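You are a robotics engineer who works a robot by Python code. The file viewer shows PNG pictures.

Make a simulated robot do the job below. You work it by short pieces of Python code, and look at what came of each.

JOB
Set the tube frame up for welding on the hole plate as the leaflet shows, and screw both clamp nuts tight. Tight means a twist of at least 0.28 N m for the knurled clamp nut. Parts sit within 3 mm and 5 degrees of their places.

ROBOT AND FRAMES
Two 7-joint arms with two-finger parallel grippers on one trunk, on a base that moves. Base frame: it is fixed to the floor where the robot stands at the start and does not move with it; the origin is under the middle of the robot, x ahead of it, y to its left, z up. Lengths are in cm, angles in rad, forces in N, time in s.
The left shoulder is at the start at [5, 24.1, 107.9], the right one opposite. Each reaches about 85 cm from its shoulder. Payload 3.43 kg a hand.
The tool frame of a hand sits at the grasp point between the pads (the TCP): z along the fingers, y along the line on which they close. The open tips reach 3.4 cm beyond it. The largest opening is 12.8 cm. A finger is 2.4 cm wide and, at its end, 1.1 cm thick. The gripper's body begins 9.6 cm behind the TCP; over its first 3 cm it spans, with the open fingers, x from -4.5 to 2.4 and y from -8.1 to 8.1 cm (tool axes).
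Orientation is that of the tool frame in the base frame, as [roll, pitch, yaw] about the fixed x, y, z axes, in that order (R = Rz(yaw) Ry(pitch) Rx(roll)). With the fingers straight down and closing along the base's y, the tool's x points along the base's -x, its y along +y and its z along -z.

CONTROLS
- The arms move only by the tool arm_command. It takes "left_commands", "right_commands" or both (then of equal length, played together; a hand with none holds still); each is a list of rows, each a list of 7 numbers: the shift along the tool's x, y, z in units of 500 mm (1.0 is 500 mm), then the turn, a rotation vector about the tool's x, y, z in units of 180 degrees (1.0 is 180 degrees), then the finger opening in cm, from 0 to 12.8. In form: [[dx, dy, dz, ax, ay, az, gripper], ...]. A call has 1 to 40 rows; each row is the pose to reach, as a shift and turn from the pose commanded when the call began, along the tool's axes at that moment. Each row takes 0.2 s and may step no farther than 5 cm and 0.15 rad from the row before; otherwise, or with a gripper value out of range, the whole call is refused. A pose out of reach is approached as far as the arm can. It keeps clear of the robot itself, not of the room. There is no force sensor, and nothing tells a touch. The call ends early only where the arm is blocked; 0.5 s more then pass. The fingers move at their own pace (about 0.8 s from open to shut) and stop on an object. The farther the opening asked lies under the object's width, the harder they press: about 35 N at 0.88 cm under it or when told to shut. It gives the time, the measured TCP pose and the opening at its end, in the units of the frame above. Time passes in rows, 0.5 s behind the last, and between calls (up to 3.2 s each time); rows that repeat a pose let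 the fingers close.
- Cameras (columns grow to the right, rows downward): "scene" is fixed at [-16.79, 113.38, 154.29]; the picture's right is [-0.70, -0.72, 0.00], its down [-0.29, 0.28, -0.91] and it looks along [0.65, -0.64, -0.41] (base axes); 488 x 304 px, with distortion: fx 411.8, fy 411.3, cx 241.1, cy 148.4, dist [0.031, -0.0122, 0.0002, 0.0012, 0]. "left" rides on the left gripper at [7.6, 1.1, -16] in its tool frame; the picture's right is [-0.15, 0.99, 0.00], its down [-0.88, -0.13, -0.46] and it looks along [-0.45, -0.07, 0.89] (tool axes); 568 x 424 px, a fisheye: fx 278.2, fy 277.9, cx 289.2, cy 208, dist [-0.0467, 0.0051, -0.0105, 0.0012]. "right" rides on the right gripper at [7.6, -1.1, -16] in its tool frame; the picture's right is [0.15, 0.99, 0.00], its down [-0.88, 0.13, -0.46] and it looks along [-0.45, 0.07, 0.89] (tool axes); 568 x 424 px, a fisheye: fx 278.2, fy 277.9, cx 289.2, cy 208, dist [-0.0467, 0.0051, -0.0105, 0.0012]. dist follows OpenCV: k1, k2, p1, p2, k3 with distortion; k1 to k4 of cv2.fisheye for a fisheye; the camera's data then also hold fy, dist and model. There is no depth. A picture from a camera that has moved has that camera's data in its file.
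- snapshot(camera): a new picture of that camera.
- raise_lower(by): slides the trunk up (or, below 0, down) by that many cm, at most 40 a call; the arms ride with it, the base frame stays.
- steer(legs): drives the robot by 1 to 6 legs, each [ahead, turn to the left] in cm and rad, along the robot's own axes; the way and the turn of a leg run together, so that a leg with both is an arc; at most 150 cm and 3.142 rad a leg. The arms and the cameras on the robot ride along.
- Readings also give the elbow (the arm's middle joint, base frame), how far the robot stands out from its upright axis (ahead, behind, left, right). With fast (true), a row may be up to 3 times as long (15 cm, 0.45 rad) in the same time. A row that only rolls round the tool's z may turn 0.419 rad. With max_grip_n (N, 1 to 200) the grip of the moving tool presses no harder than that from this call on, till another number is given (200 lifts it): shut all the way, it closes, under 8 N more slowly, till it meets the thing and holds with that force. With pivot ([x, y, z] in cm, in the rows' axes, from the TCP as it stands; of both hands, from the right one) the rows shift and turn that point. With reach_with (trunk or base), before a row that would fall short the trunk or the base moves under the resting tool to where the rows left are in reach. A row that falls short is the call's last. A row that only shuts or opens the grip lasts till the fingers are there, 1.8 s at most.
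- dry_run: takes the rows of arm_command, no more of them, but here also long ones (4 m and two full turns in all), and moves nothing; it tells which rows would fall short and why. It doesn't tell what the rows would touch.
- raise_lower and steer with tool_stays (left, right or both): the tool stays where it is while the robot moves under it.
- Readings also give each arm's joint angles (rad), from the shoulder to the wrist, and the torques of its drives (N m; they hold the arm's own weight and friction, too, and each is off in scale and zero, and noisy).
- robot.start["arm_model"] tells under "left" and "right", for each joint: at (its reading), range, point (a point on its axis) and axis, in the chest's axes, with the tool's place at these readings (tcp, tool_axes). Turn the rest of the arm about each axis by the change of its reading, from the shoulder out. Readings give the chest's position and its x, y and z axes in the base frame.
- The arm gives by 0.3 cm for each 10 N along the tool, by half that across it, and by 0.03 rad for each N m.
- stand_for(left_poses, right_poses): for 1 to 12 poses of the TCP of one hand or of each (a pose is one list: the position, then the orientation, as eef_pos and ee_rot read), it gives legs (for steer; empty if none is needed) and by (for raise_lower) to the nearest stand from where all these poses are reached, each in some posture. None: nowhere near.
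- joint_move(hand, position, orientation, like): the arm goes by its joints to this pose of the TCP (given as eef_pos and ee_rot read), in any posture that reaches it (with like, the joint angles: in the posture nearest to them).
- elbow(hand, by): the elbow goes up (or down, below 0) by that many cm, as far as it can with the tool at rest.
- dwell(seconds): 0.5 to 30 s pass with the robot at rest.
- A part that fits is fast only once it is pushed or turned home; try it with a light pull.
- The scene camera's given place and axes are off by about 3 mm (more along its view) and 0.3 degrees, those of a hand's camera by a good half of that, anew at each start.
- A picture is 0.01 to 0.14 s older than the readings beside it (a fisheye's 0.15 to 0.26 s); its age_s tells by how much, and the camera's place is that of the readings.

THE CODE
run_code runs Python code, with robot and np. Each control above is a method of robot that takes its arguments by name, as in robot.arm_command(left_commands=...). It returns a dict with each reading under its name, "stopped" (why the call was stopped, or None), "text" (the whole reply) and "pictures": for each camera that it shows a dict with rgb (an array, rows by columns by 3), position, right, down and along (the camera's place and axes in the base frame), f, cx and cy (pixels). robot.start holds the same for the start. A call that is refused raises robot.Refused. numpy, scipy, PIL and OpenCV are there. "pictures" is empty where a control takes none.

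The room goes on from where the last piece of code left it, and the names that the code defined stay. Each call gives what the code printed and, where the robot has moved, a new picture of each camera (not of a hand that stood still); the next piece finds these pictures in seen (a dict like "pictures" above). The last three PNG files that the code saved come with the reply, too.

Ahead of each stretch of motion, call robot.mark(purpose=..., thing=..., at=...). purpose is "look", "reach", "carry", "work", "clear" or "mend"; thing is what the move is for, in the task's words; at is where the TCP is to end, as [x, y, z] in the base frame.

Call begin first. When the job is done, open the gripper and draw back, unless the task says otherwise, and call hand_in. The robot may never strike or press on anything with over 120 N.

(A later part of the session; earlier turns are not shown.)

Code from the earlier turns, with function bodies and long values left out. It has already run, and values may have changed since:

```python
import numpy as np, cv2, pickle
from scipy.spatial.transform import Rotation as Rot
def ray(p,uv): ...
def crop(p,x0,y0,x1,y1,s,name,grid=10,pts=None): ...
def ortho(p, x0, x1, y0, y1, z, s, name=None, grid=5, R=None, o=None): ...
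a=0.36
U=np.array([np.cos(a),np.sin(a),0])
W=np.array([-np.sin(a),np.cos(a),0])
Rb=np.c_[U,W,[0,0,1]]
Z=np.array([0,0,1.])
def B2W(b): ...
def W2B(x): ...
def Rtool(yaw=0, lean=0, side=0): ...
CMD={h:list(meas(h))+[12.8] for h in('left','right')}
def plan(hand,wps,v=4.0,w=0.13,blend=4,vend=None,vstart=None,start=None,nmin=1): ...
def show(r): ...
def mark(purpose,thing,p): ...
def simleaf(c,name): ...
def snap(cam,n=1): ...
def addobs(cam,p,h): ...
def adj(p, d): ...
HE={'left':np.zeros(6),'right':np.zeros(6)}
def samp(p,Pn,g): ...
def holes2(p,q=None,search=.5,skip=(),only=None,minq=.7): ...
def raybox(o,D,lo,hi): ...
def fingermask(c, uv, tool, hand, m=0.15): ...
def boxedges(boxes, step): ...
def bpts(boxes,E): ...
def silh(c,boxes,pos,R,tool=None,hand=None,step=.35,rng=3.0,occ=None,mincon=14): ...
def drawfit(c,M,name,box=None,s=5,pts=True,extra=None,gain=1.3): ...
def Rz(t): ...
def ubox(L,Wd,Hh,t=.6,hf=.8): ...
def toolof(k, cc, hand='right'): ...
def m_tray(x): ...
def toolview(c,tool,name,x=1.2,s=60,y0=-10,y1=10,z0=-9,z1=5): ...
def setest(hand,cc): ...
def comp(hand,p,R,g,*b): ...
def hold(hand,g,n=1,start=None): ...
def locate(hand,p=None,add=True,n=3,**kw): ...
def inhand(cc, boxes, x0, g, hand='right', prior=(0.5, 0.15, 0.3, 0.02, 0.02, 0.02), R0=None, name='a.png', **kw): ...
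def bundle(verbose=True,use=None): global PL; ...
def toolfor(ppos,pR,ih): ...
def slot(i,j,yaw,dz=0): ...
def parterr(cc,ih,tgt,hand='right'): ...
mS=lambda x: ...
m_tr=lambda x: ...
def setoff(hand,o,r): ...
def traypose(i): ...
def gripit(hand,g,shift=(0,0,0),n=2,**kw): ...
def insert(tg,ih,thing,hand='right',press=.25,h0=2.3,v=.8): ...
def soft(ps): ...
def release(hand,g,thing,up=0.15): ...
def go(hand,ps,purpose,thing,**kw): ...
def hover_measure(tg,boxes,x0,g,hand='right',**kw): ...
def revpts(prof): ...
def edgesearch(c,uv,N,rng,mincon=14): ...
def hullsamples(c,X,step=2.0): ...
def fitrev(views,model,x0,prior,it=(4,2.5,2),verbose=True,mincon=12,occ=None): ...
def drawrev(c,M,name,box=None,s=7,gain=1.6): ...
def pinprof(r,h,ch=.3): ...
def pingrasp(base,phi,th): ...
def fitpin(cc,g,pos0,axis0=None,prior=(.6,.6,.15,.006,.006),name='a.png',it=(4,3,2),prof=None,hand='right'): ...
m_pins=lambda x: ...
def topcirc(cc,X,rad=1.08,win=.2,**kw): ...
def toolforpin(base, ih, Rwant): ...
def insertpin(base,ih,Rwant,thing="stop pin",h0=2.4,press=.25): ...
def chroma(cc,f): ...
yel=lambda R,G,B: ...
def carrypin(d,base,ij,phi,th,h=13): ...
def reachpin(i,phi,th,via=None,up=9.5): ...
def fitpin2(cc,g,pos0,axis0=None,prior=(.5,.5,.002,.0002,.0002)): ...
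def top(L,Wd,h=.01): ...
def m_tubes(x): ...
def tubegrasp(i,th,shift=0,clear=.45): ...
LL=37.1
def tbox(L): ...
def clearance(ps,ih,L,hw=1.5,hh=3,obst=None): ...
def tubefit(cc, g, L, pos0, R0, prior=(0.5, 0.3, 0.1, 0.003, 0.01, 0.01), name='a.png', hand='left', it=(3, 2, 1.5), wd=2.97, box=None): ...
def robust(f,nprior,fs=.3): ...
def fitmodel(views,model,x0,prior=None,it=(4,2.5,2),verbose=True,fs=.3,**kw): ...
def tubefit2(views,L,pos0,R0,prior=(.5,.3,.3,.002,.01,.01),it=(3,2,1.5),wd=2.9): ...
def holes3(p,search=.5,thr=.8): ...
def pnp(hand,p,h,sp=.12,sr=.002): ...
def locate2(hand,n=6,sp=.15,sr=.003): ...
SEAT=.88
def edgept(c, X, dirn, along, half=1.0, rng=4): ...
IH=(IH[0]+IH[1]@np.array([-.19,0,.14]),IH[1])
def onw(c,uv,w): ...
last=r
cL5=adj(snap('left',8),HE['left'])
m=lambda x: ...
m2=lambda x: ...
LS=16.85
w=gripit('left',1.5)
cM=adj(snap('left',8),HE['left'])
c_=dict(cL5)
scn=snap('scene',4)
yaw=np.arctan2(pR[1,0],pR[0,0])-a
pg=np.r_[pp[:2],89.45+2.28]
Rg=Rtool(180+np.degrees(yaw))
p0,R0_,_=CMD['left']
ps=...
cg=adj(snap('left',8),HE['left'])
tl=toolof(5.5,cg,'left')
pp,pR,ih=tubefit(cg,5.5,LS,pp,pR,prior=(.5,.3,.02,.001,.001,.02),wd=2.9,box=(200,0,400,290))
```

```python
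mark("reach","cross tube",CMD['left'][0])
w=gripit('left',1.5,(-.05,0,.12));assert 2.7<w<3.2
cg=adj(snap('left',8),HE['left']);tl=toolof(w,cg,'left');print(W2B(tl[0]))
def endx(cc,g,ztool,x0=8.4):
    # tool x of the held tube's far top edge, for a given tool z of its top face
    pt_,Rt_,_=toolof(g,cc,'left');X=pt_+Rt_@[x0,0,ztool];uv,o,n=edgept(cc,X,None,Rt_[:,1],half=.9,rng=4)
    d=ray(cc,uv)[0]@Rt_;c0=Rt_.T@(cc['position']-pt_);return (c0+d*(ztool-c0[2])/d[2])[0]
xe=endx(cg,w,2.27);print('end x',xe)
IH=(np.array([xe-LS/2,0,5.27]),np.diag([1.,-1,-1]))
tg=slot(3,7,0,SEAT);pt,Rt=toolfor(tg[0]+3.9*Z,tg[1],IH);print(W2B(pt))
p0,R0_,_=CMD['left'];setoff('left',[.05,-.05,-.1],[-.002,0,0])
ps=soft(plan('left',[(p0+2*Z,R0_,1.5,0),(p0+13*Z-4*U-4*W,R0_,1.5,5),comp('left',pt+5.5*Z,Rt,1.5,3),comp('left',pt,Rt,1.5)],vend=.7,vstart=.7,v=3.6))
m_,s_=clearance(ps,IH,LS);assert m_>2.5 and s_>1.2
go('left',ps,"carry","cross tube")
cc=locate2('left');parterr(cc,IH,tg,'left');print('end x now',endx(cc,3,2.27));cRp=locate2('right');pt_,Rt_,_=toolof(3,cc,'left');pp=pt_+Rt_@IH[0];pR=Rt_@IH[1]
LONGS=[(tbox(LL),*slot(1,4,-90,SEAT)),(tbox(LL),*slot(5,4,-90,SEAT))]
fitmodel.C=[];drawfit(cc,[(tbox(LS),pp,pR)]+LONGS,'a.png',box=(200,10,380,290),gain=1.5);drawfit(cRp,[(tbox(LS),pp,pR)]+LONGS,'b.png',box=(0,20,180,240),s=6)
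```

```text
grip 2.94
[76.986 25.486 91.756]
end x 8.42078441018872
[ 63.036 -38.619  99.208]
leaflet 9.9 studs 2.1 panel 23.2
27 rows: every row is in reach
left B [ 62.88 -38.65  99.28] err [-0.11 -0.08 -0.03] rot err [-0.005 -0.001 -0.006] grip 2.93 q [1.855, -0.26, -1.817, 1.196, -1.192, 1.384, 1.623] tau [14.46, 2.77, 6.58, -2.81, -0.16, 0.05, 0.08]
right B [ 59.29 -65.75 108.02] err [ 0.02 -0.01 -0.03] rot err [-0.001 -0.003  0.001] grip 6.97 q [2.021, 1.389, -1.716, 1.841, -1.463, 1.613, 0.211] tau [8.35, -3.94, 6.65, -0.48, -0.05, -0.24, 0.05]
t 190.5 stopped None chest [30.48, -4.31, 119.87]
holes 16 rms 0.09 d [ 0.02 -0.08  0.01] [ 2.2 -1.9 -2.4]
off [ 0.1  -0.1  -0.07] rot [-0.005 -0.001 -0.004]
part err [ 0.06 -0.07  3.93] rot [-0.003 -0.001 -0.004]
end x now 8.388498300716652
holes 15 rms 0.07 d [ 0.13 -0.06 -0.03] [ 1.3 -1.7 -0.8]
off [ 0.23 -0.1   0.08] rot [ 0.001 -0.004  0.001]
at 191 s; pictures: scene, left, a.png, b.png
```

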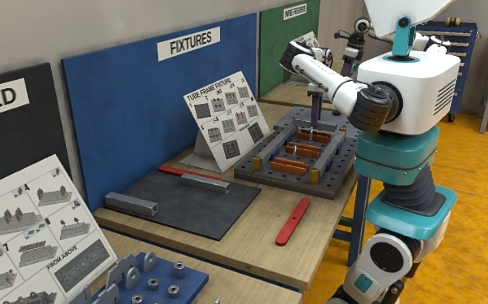

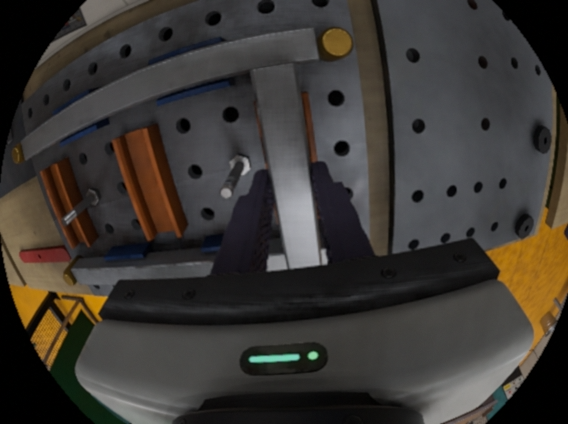

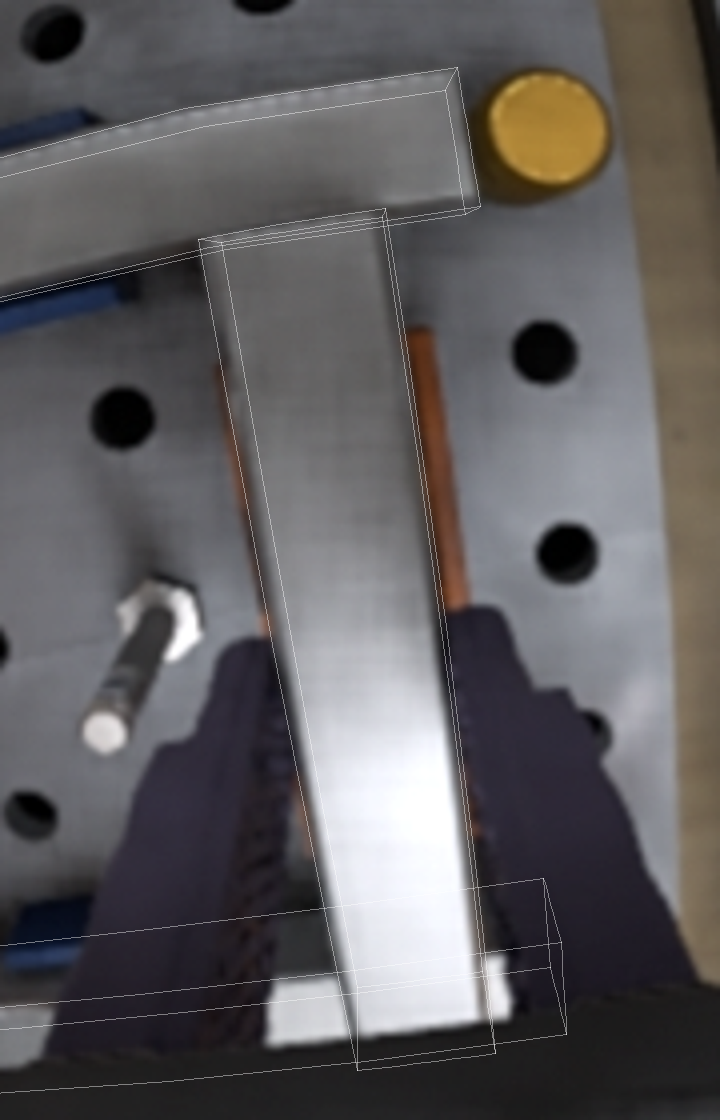

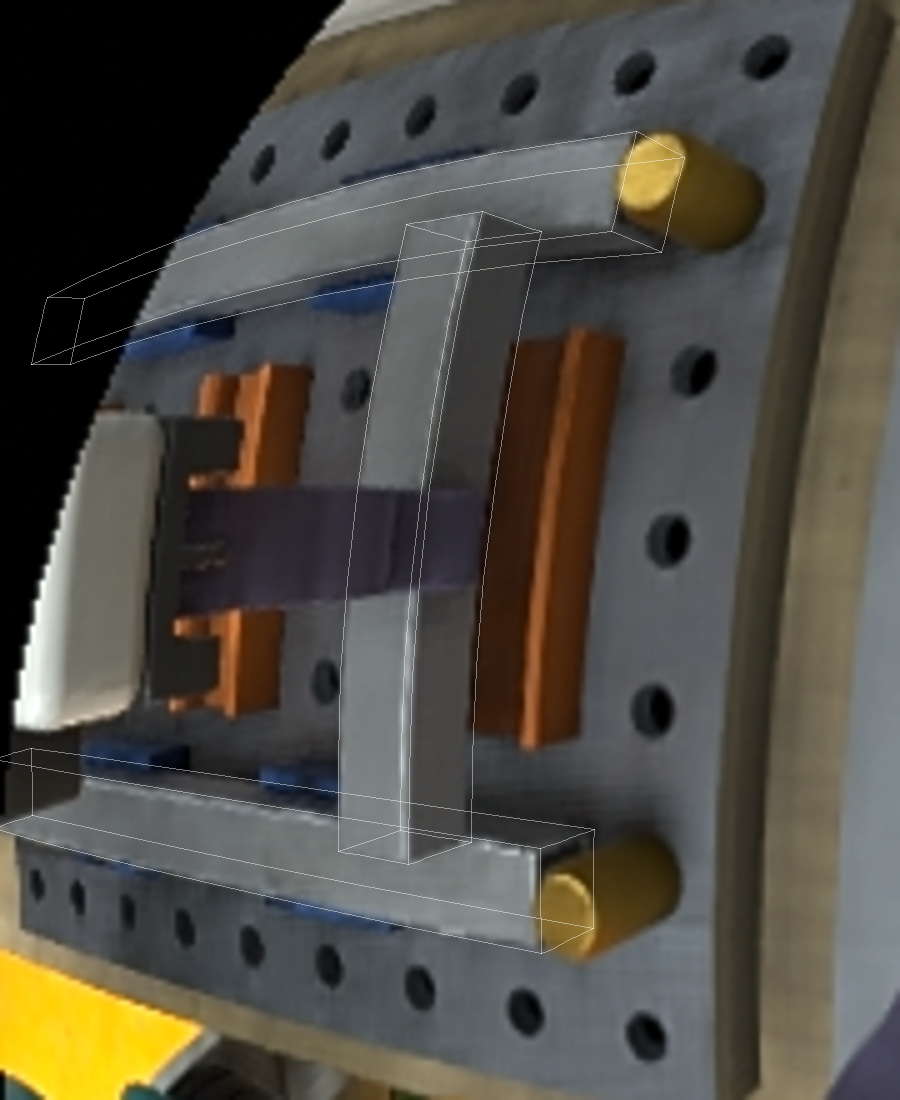

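```python
IH=(np.array([8.40-LS/2,0,5.27]),np.diag([1.,-1,-1]));setest('left',cc)
insert(tg,IH,"cross tube",hand='left',h0=3.4,press=.15,v=.6)
cc=locate2('left');parterr(cc,IH,tg,'left');cRp=locate2('right')
fitmodel.C=[];drawfit(cc,[(tbox(LS),*tg)]+LONGS,'a.png',box=(200,10,380,290),gain=1.5);drawfit(cRp,[(tbox(LS),*tg)]+LONGS,'b.png',box=(0,20,180,240),s=6)
```

```text
off [ 0.1  -0.1  -0.07] rot [-0.005 -0.001 -0.004]
left B [ 62.91 -38.49  95.64] err [-0.04  0.03  0.41] rot err [-0.005  0.001 -0.002] grip 2.93 q [1.791, -0.274, -1.869, 1.189, -1.23, 1.328, 1.634] tau [11.79, 1.72, 4.32, -1.73, -0.26, -0.24, 0.12]
right B [ 59.31 -65.87 108.09] err [ 0.04 -0.12  0.04] rot err [-0.003 -0.003  0.   ] grip 6.97 q [2.021, 1.389, -1.717, 1.841, -1.463, 1.611, 0.211] tau [8.23, -3.99, 6.75, -0.58, -0.07, -0.23, 0.06]
t 192.4 stopped None chest [30.27, -4.22, 120.01]
holes 11 rms 0.06 d [ 0.01 -0.18  0.1 ] [ 1.6 -1.7 -1.7]
off [ 0.23 -0.14  0.22] rot [-0.004 -0.002 -0.001]
part err [ 0.13 -0.04  0.15] rot [ 0.001 -0.001  0.004]
holes 13 rms 0.05 d [ 0.03  0.02 -0.08] [ 1.9 -1.2 -1.2]
off [ 0.17 -0.04  0.14] rot [ 0.    -0.005  0.001]
at 192 s; pictures: scene, left, a.png, b.png
```

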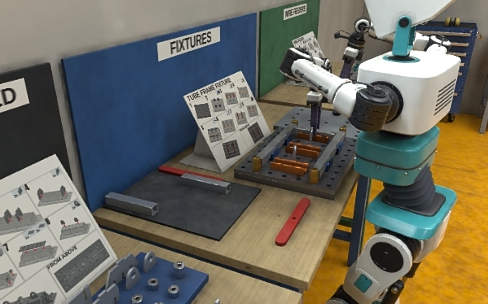

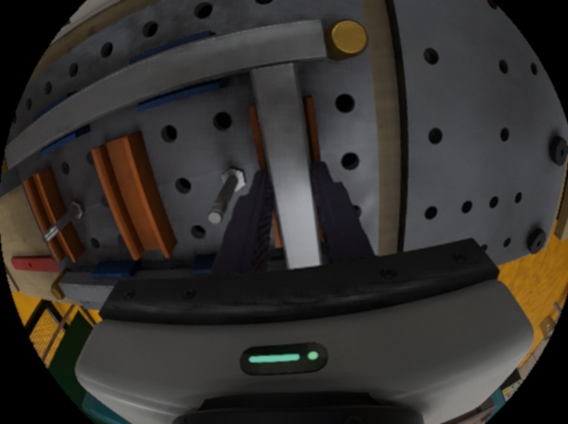

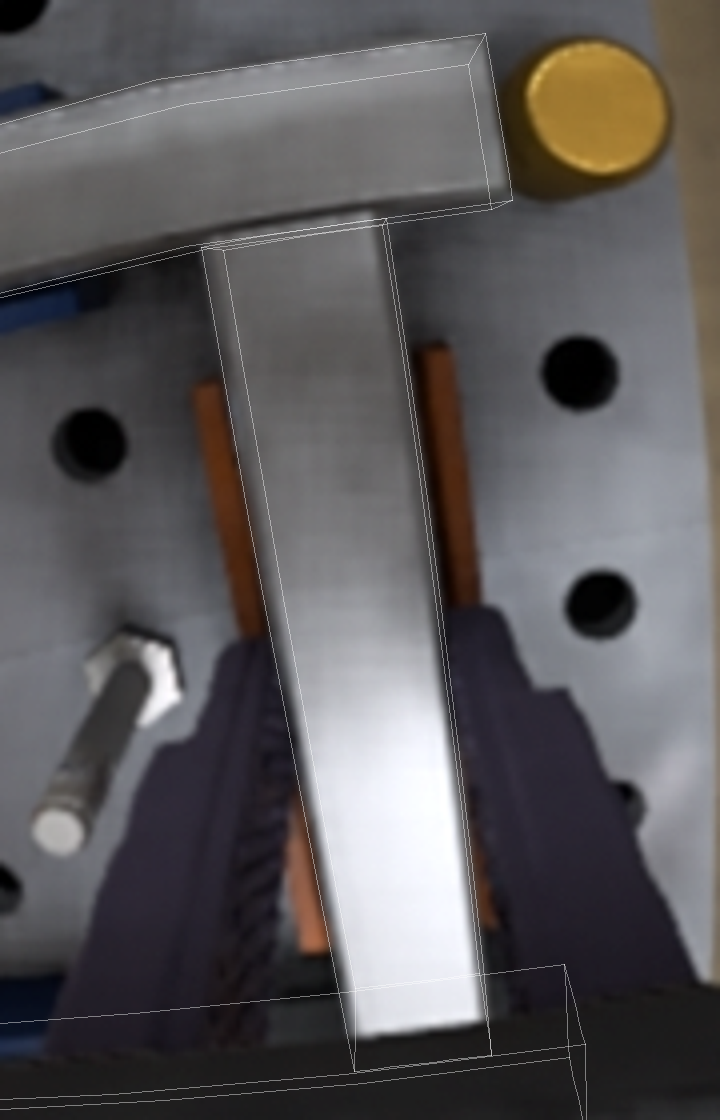

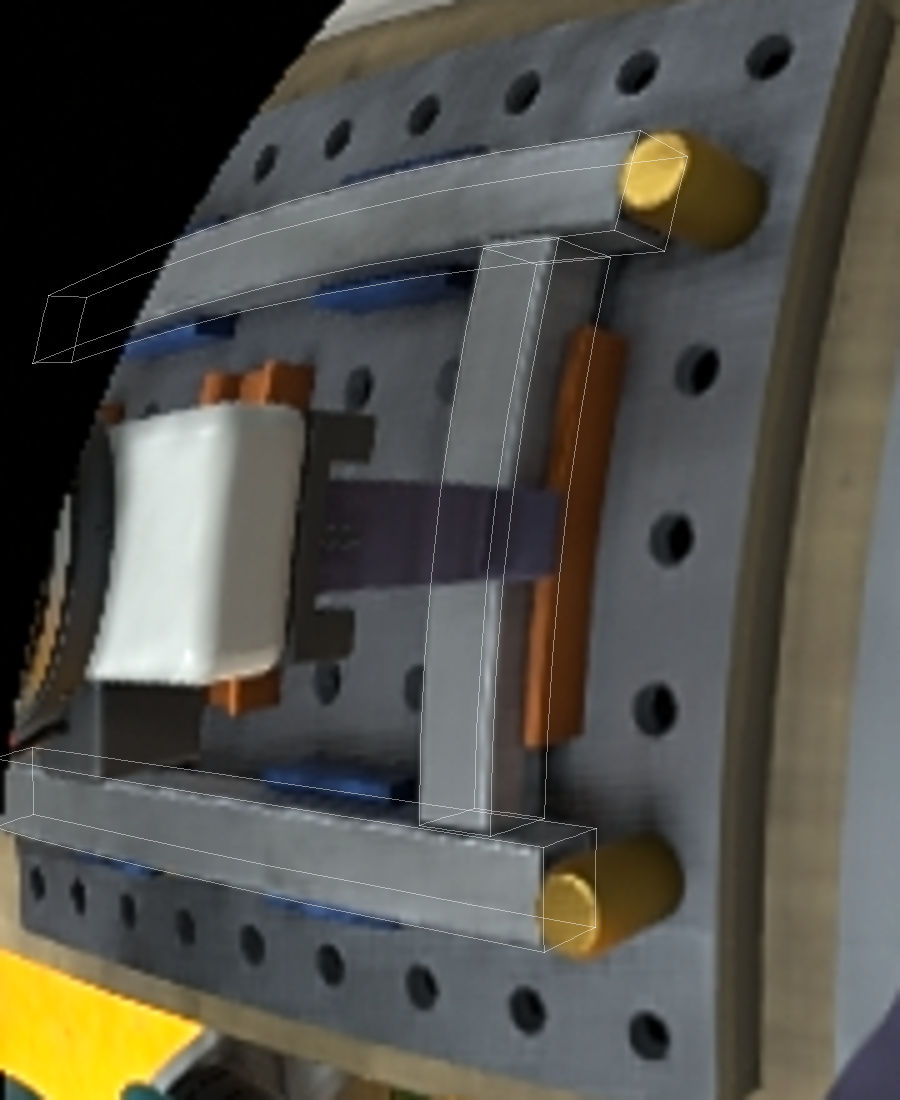

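```python
release('left',4.3,"cross tube",up=.3)
def shortgrasp(c,yaw,th,depth=1.2):
    t=np.radians(th);d=Rz(a+yaw)[:,0]
    return np.r_[c[:2],89.4-depth+3.4*np.cos(t)+1.2*np.sin(t)]-d*(2.05*np.sin(t)),Rtool(180+np.degrees(yaw),-th)
c4_=B2W([99.55,30.28,0]);pg,Rg=shortgrasp(c4_,.028,20);p0,R0_,_=CMD['left'];setoff('left',[.12,-.1,0],[-.003,0,0])
ps=soft(plan('left',[(p0+8.5*Z,R0_,4.3,3.5),(B2W([72,6,105]),Rtool(180,-8),5,15),comp('left',pg+7*Z-2*U,Rg,5.5,3.5),comp('left',pg,Rg,5.5)],vend=.6))
go('left',ps,"reach","cross tube")
cg=adj(snap('left',8),HE['left']);tl=toolof(5.5,cg,'left');print(W2B(tl[0]))
pp,pR,ih=tubefit(cg,5.5,LS,np.r_[c4_[:2],89.4-3],Rz(a+.028),prior=(.5,.3,.1,.001,.001,.02),wd=2.8,box=(200,0,400,290),it=(4,3,2));print(ih[0],W2B(pp))
```

```text
released 4.28
28 rows: every row is in reach
left B [98.78 30.16 91.91] err [ 0.05 -0.2   0.1 ] rot err [-0.004  0.    -0.003] grip 5.46 q [1.635, 1.004, -1.979, 0.78, -1.293, 1.002, 0.009] tau [13.16, -0.72, 4.67, -1.49, -0.15, -0.42, 0.1]
right B [ 59.34 -65.91 108.08] err [ 0.07 -0.16  0.03] rot err [-0.001 -0.003  0.001] grip 6.97 q [2.023, 1.388, -1.714, 1.84, -1.461, 1.616, 0.211] tau [8.53, -4.65, 6.82, -0.65, -0.1, -0.26, 0.05]
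t 198.9 stopped None chest [30.29, -4.22, 119.78]
[98.928 30.239 91.906]
n 185 med 0.14 in 0.91
tube shift [ 0.03  0.16 -0.1 ] rot [-0.    -0.     0.003] sd [0.011 0.003 0.024 0.    0.    0.001]
[-1.316 -0.184  5.49 ] [99.573 30.439 86.298]
at 199 s; pictures: scene, left, a.png
```

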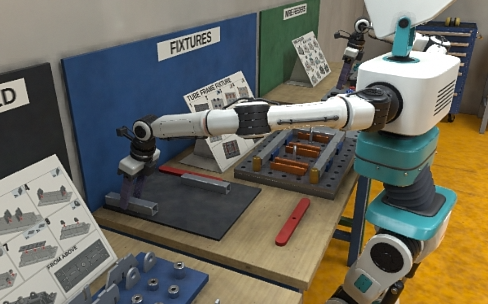

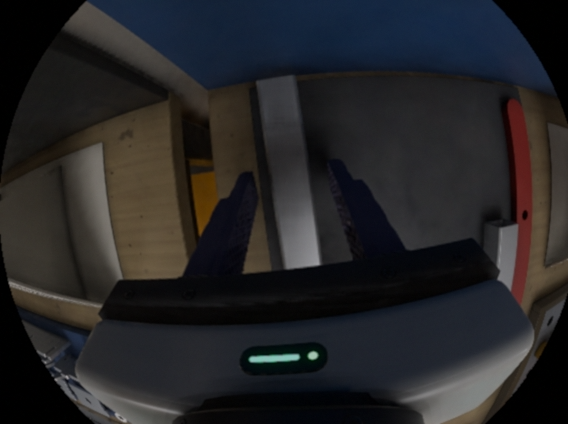

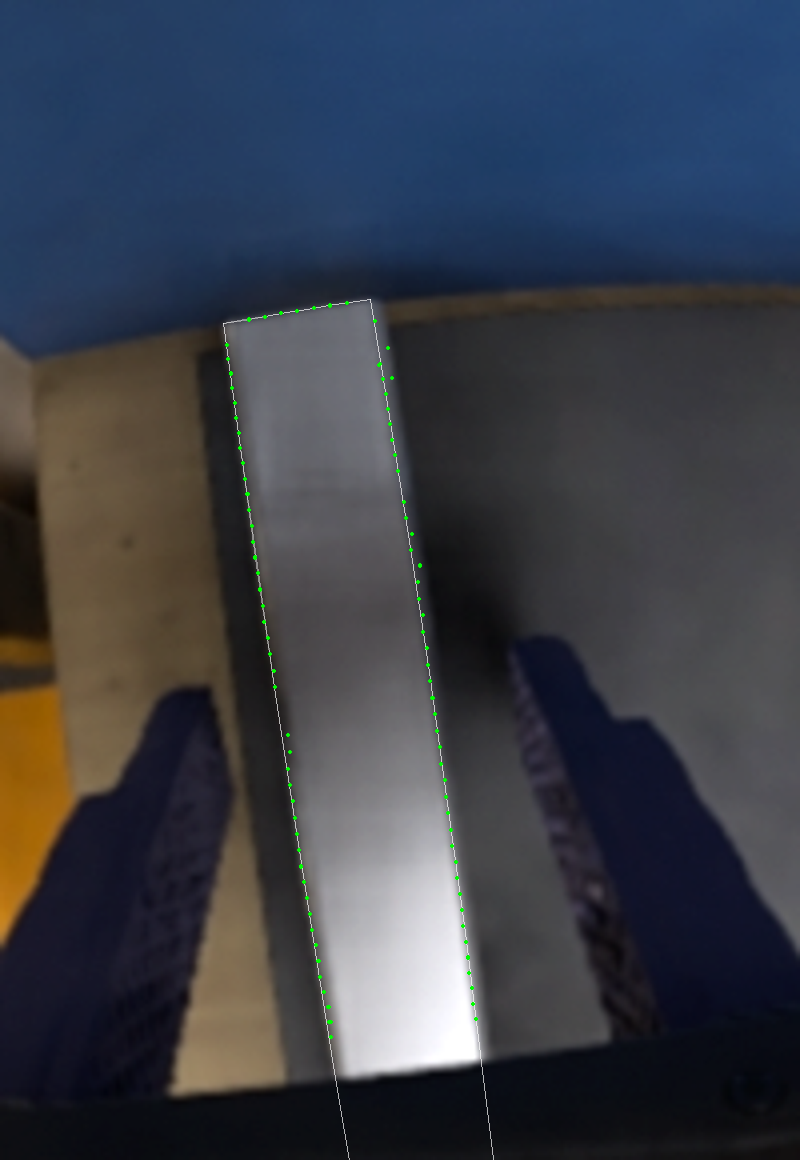

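```python
mark("reach","cross tube",CMD['left'][0])
w=gripit('left',1.5,(-.05,-.1,.14));assert 2.7<w<3.2
cg=adj(snap('left',8),HE['left']);tl=toolof(w,cg,'left');print(W2B(tl[0]))
pp,pR,IH=tubefit(cg,w,LS,np.r_[pp[:2],89.4-3],pR,prior=(.5,.3,.01,.001,.001,.02),wd=2.95,name=None);print(IH[0],W2B(pp))
yt=Rtool(180,-20);IH=(np.array([IH[0][0],0,IH[0][2]]),Rot.from_rotvec([0,Rot.from_matrix(IH[1]@yt).as_rotvec()[1]*0,0]).as_matrix()@IH[1])
tg=slot(3,4,0,SEAT);pt,Rt=toolfor(tg[0]+3.9*Z,tg[1],IH);print(W2B(pt))
p0,R0_,_=CMD['left'];setoff('left',[.1,-.1,-.07],[-.003,0,-.002])
ps=soft(plan('left',[(p0+2*Z-.4*U,R0_,1.5,0),(p0+8*Z-10*U,R0_,1.5,5),(B2W([68,6,105]),Rt,1.5,14),comp('left',pt+5.5*Z,Rt,1.5,3),comp('left',pt,Rt,1.5)],vend=.7,vstart=.7,v=3.6))
m_,s_=clearance(ps,IH,LS);assert m_>2.5 and s_>1.2
go('left',ps,"carry","cross tube")
cc=locate2('left');parterr(cc,IH,tg,'left');cRp=locate2('right');pt_,Rt_,_=toolof(3,cc,'left');pp=pt_+Rt_@IH[0];pR=Rt_@IH[1]
fitmodel.C=[];drawfit(cc,[(tbox(LS),pp,pR)]+LONGS,'a.png',box=(200,10,380,290),gain=1.5);drawfit(cRp,[(tbox(LS),pp,pR)],'b.png',box=(0,40,130,210),s=7)
```

```text
grip 3.0
[98.9   30.343 91.675]
n 118 med 0.247 in 0.9
tube shift [-0.08 -0.06  0.  ] rot [ 0.    -0.     0.001] sd [0.007 0.005 0.004 0.    0.    0.001]
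[-1.246 -0.024  5.159] [99.497 30.375 86.401]
[ 62.463 -23.607  99.212]
leaflet 9.0 studs 2.6 panel 1.0
27 rows: every row is in reach
left B [ 62.26 -23.67  99.29] err [-0.1  -0.16  0.01] rot err [ 0.001  0.001 -0.   ] grip 3.0 q [1.979, 0.112, -1.848, 2.042, -1.606, 1.377, 2.143] tau [13.11, 2.73, 6.63, -1.81, -0.73, 0.53, 0.04]
right B [ 59.34 -65.77 108.08] err [ 0.07 -0.03  0.03] rot err [-0.001 -0.003  0.001] grip 6.97 q [2.019, 1.391, -1.717, 1.841, -1.464, 1.611, 0.211] tau [8.38, -4.59, 6.65, -0.74, -0.06, -0.23, 0.05]
t 205.6 stopped None chest [30.35, -4.26, 119.91]
holes 22 rms 0.06 d [0.13 0.01 0.27] [ 2.7 -3.  -1.5]
off [-0.06 -0.2  -0.19] rot [-0.    -0.004 -0.   ]
part err [-0.14 -0.09  3.79] rot [ 0.003 -0.004  0.002]
holes 15 rms 0.06 d [ 0.07  0.01 -0.01] [ 0.7 -1.5 -0.4]
off [ 0.26 -0.11  0.06] rot [ 0.001 -0.003  0.001]
at 206 s; pictures: scene, left, a.png, b.png
```

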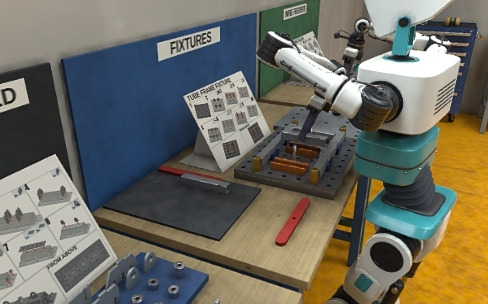

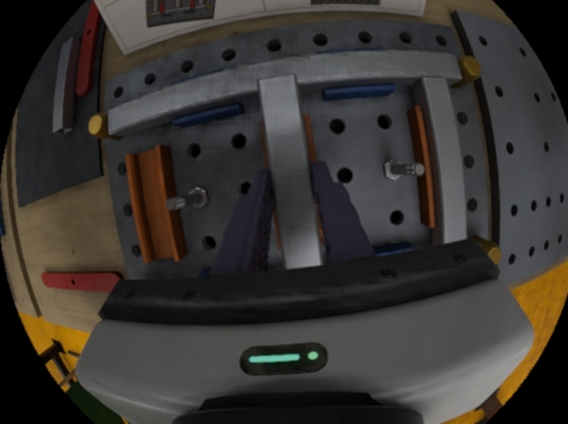

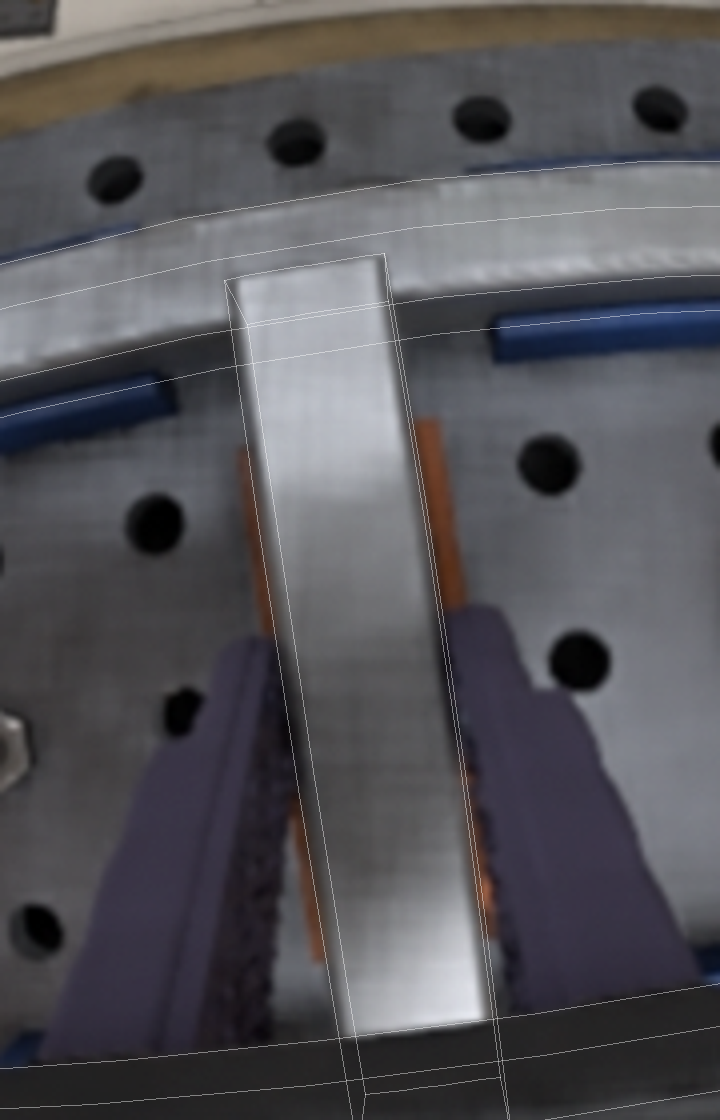

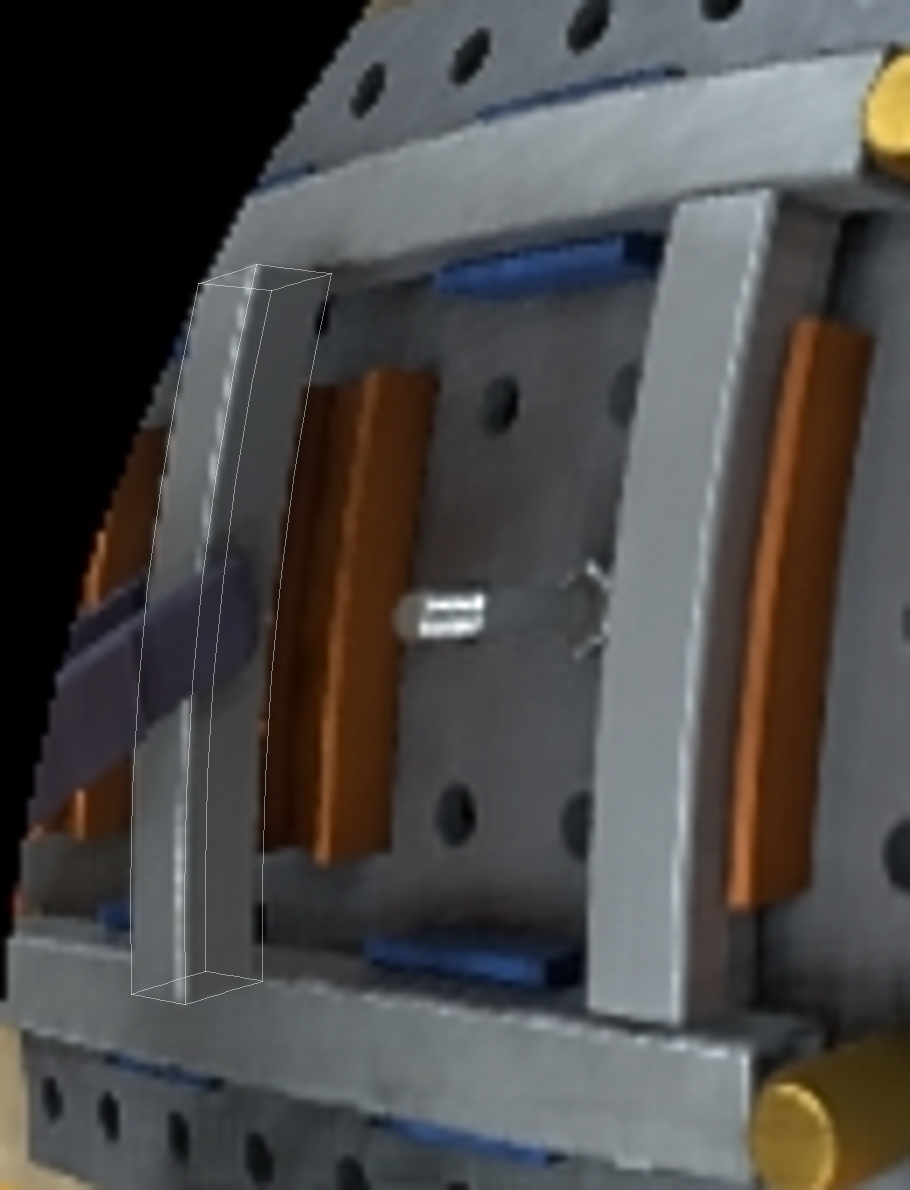

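```python
setest('left',cc)
insert((tg[0]-.02*U,tg[1]),IH,"cross tube",hand='left',h0=3.3,press=.1,v=.6)
cc=locate2('left');parterr(cc,IH,tg,'left');cRp=locate2('right')
fitmodel.C=[];drawfit(cc,[(tbox(LS),*tg)]+LONGS,'a.png',box=(200,10,380,290),gain=1.5);drawfit(cRp,[(tbox(LS),*tg),(tbox(LS),*slot(3,7,0,SEAT))],'b.png',box=(0,40,130,210),s=7)
```

```text
off [-0.06 -0.2  -0.19] rot [-0.    -0.004 -0.   ]
left B [ 62.47 -23.52  95.78] err [-0.04 -0.12  0.38] rot err [-0.001 -0.002  0.003] grip 3.0 q [1.915, 0.096, -1.915, 2.039, -1.695, 1.337, 2.18] tau [8.94, 1.22, 3.21, -0.33, -0.11, -0.21, 0.12]
right B [ 59.3  -65.75 108.1 ] err [ 0.03 -0.01  0.05] rot err [-0.003 -0.003  0.   ] grip 6.97 q [2.019, 1.391, -1.717, 1.843, -1.464, 1.609, 0.211] tau [7.92, -3.72, 6.56, -0.5, -0.04, -0.24, 0.04]
t 207.4 stopped None chest [30.19, -4.24, 120.0]
holes 22 rms 0.07 d [-0.03  0.16  0.  ] [ 0.3 -3.8 -1.9]
off [ 0.06 -0.17  0.28] rot [ 0.    -0.003  0.003]
part err [0.1  0.04 0.36] rot [0.001 0.001 0.004]
holes 16 rms 0.06 d [ 0.07  0.13 -0.02] [ 0.8 -2.  -1.5]
off [ 0.19 -0.07  0.09] rot [ 0.001 -0.004  0.001]
at 207 s; pictures: scene, left, a.png, b.png
```

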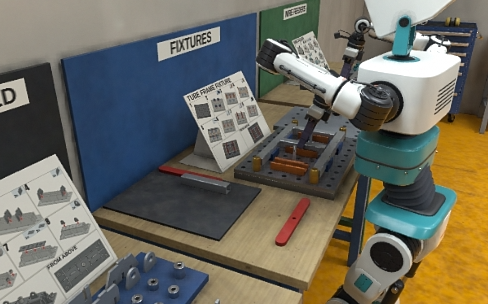

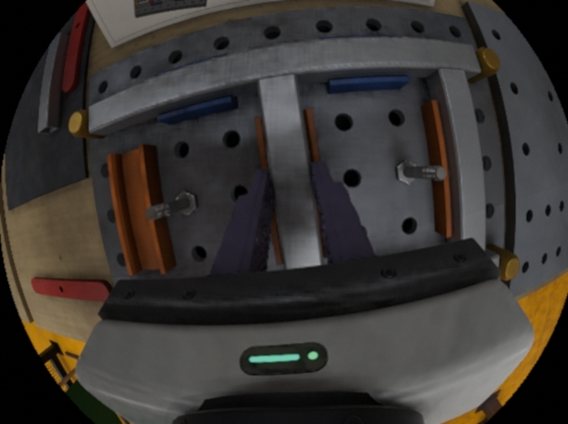

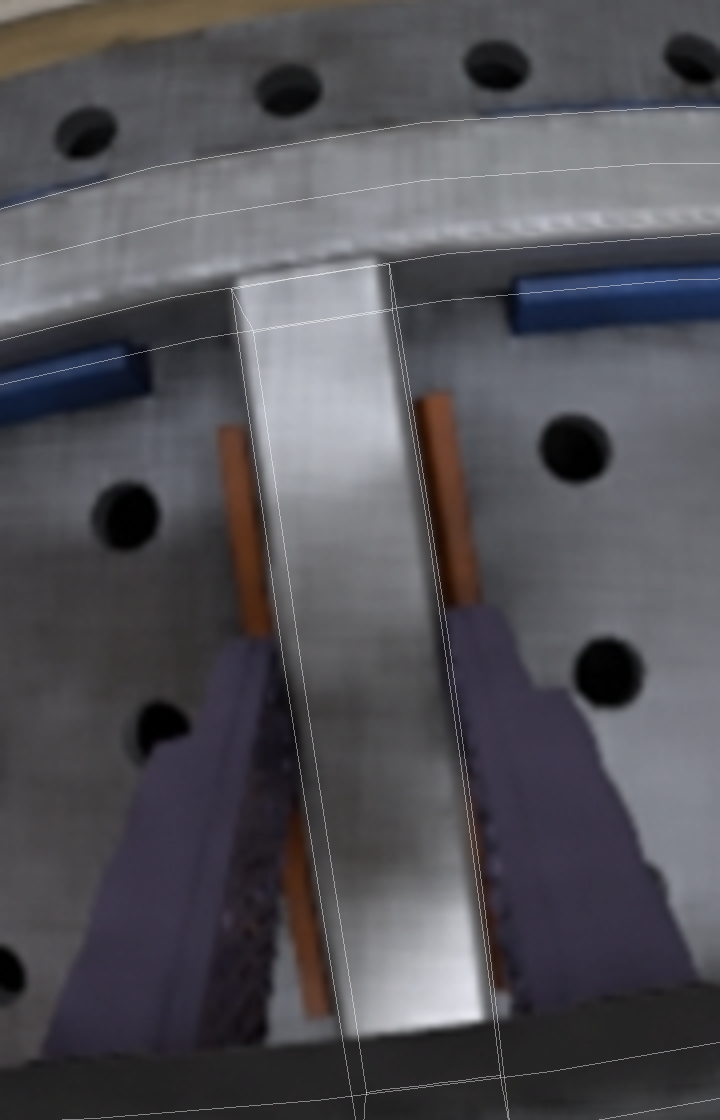

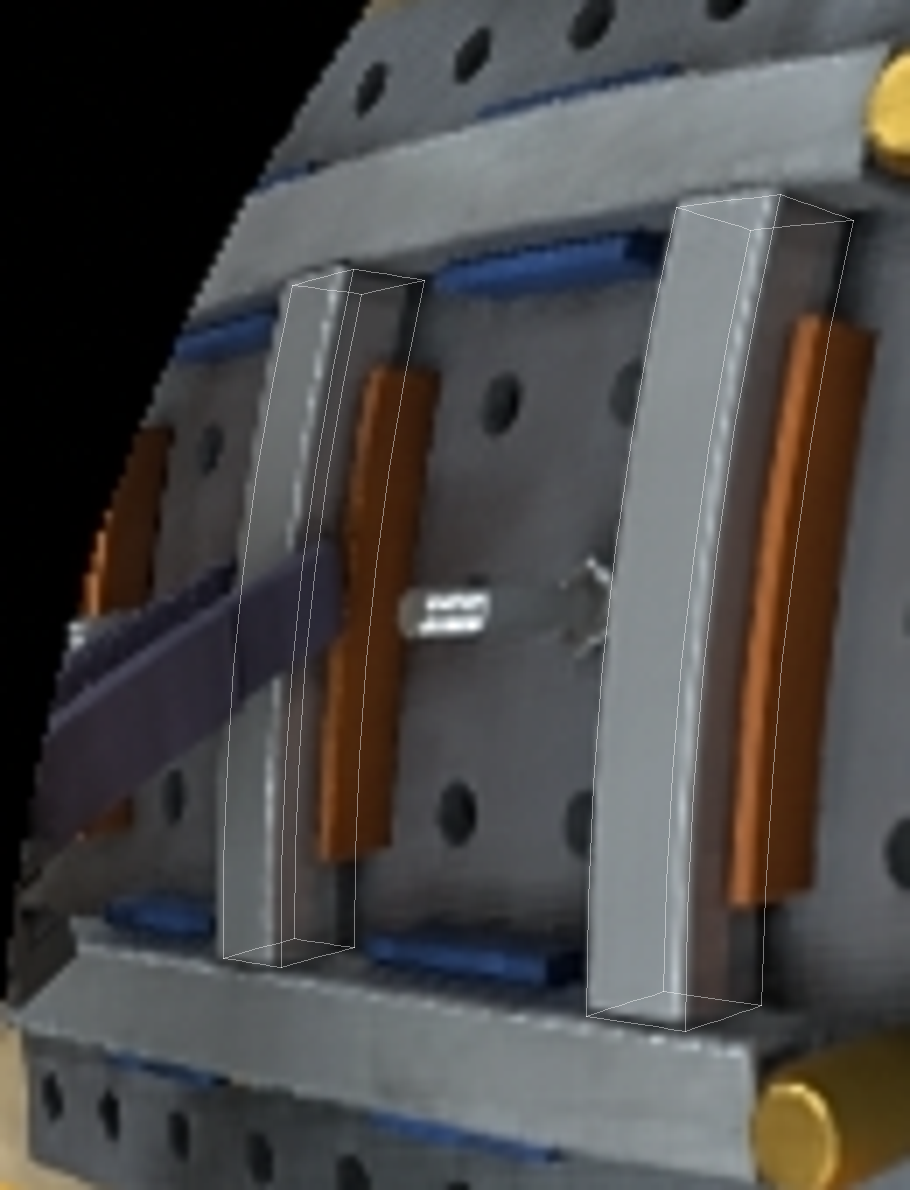

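```python
release('left',4.3,"cross tube",up=.35)
c2_=B2W([85.65,10.05,0]);pg,Rg=shortgrasp(c2_,.005,0,depth=1.08);p0,R0_,_=CMD['left'];setoff('left',[.12,-.1,0.05],[-.003,0,0])
ps=soft(plan('left',[(p0+8*Z,R0_,4.3,3.5),(B2W([71,2,104]),Rtool(180,-8),4.7,10),comp('left',pg+7*Z-1*U,Rg,5,3.5),comp('left',pg,Rg,5)],vend=.6))
go('left',ps,"reach","cross tube")
cg=adj(snap('left',8),HE['left']);tl=toolof(5,cg,'left');print(W2B(tl[0]))
pp,pR,ih=tubefit(cg,5,LS,np.r_[c2_[:2],89.4-3],Rz(a+.005),prior=(.5,.3,.1,.001,.001,.02),wd=2.8,box=(200,0,400,290),it=(4,3,2));print(ih[0],W2B(pp))
cRp=locate2('right');fitmodel.C=[];drawfit(cRp,[(tbox(LS),*tg),(tbox(LS),*slot(3,7,0,SEAT))],'b.png',box=(0,40,130,210),s=7)
```

```text
released 4.28
19 rows: every row is in reach
left B [85.44  9.95 91.74] err [-0.09 -0.2   0.07] rot err [-0.002 -0.     0.004] grip 4.99 q [1.759, 0.972, -1.998, 1.452, -1.429, 1.316, 0.691] tau [13.08, -0.85, 6.28, -0.6, -0.21, -0.01, 0.13]
right B [ 59.32 -65.77 108.09] err [ 0.05 -0.03  0.04] rot err [-0.003 -0.003  0.   ] grip 6.97 q [2.023, 1.389, -1.716, 1.84, -1.463, 1.614, 0.211] tau [8.32, -4.56, 6.63, -0.54, -0.09, -0.26, 0.08]
t 212.2 stopped None chest [30.4, -4.25, 119.84]
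[85.596 10.029 91.61 ]
n 138 med 0.131 in 0.87
tube shift [-0.23  0.06 -0.12] rot [-0.     0.     0.001] sd [0.006 0.003 0.03  0.    0.    0.001]
[-0.177 -0.099  5.332] [85.424 10.111 86.278]
holes 15 rms 0.07 d [0.08 0.11 0.01] [ 0.7 -1.7 -1.4]
off [ 0.23 -0.1   0.06] rot [ 0.001 -0.004  0.001]
at 212 s; pictures: scene, left, a.png, b.png
```

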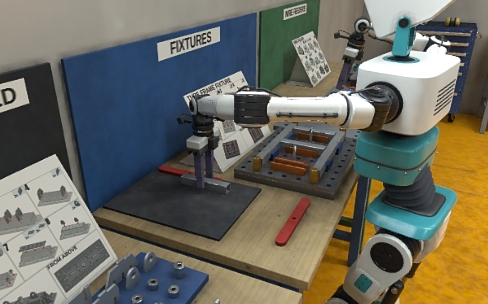

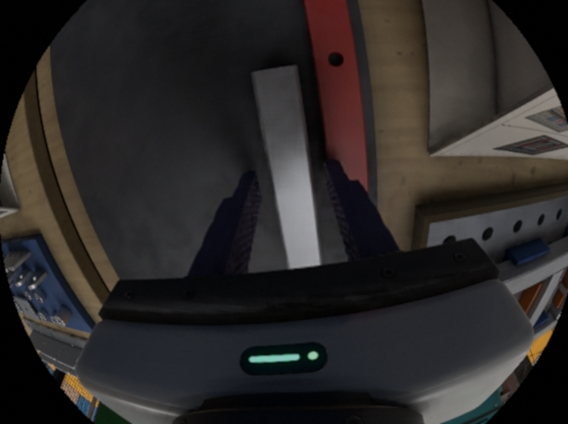

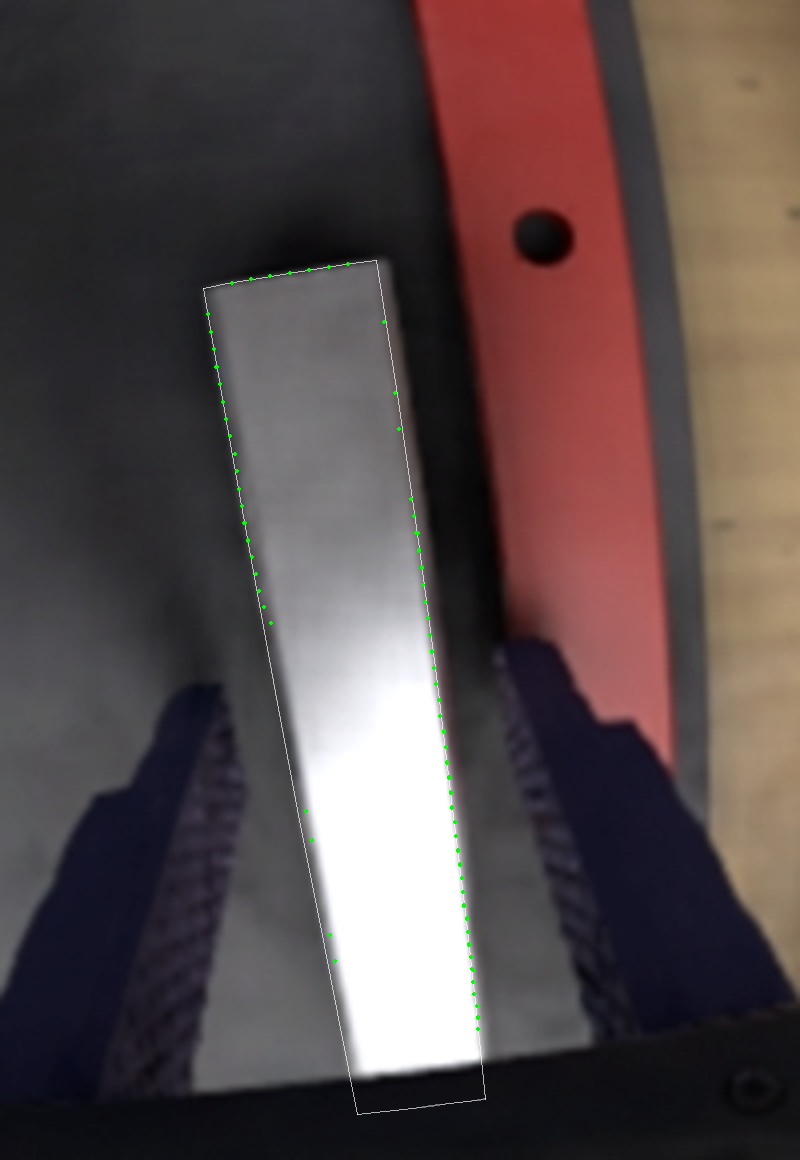

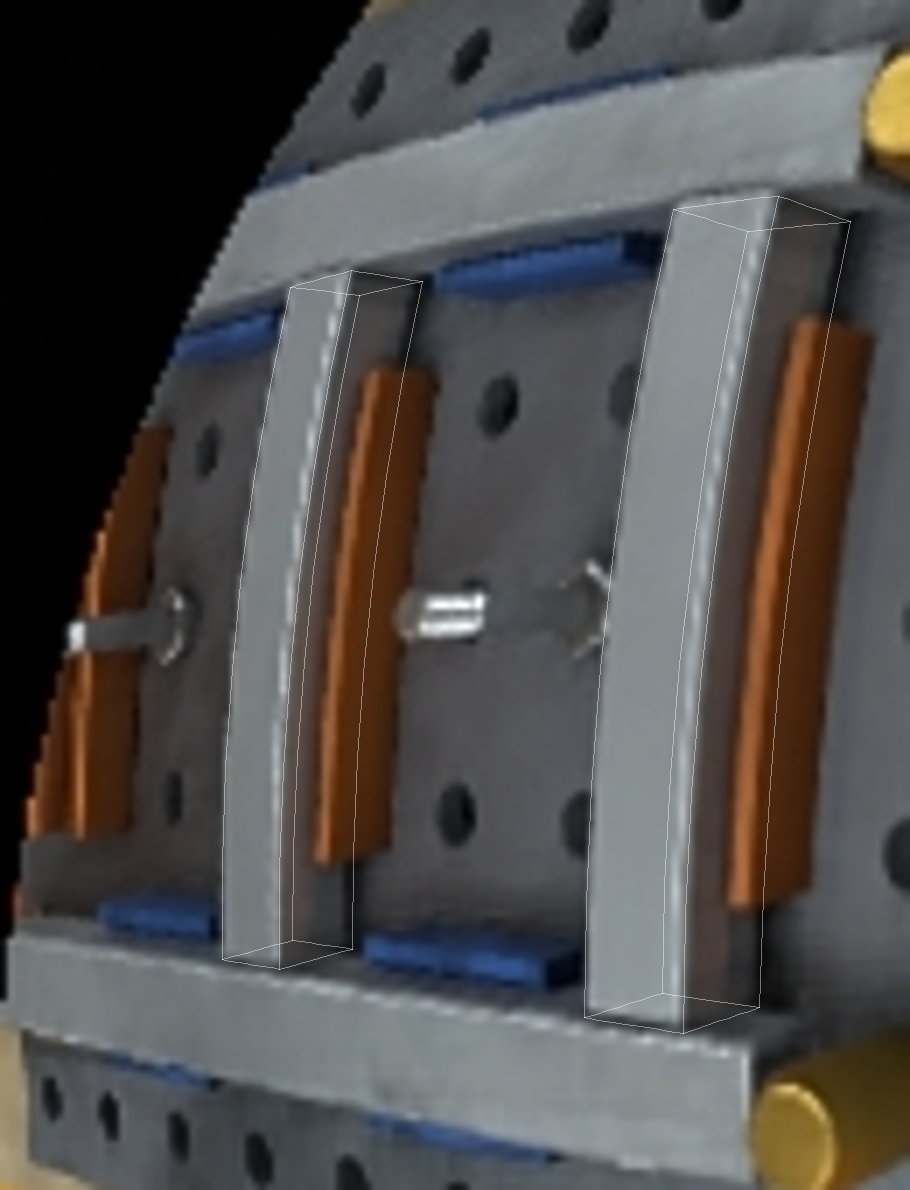

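```python
cL6=cg
mark("reach","cross tube",CMD['left'][0])
w=gripit('left',1.5,(-.15,0,-.03));assert 2.7<w<3.2
cg=adj(snap('left',8),HE['left']);xe=endx(cg,w,2.3);print('end x',xe)
IH=(np.array([xe-LS/2,0,5.3]),np.diag([1.,-1,-1]))
tg=slot(3,1,0,SEAT);pt,Rt=toolfor(tg[0]+3.9*Z,tg[1],IH);print(W2B(pt))
p0,R0_,_=CMD['left'];setoff('left',[.03,-.15,-.1],[-.002,-.002,0])
ps=soft(plan('left',[(p0+2*Z,R0_,1.5,0),(p0+11*Z-7*U-1*W,R0_,1.5,5),comp('left',pt+5*Z,Rt,1.5,3),comp('left',pt,Rt,1.5)],vend=.7,vstart=.7,v=3.6))
m_,s_=clearance(ps,IH,LS);assert m_>2.5 and s_>1.2
go('left',ps,"carry","cross tube")
cc=locate2('left');parterr(cc,IH,tg,'left');print('end x now',endx(cc,3,2.3));pt_,Rt_,_=toolof(3,cc,'left');pp=pt_+Rt_@IH[0];pR=Rt_@IH[1]
fitmodel.C=[];drawfit(cc,[(tbox(LS),pp,pR)]+LONGS,'a.png',box=(200,10,380,290),gain=1.5)
```

```text
grip 2.98
end x 8.42468120687224
[63.09  -8.619 99.238]
leaflet 5.6 studs 3.0 panel 14.8
16 rows: every row is in reach
left B [62.98 -8.56 99.39] err [-0.08 -0.09  0.05] rot err [ 0.002 -0.002  0.004] grip 2.99 q [1.97, 0.733, -1.887, 2.236, -1.361, 1.363, 1.679] tau [11.16, -0.55, 6.25, -1.41, -0.19, 0.02, 0.12]
right B [ 59.34 -65.77 108.09] err [ 0.07 -0.03  0.04] rot err [-0.003 -0.003  0.   ] grip 6.97 q [2.021, 1.389, -1.716, 1.841, -1.463, 1.613, 0.211] tau [8.18, -4.07, 6.76, -0.75, -0.06, -0.24, 0.07]
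t 216.5 stopped None chest [30.36, -4.21, 119.87]
holes 13 rms 0.06 d [ 0.03 -0.15  0.01] [-0.2  0.2 -0.3]
off [ 0.08 -0.15 -0.16] rot [-0.001 -0.002  0.005]
part err [0.05 0.01 3.84] rot [0.001 0.    0.005]
end x now 8.405104980847273
at 217 s; pictures: scene, left, a.png
```

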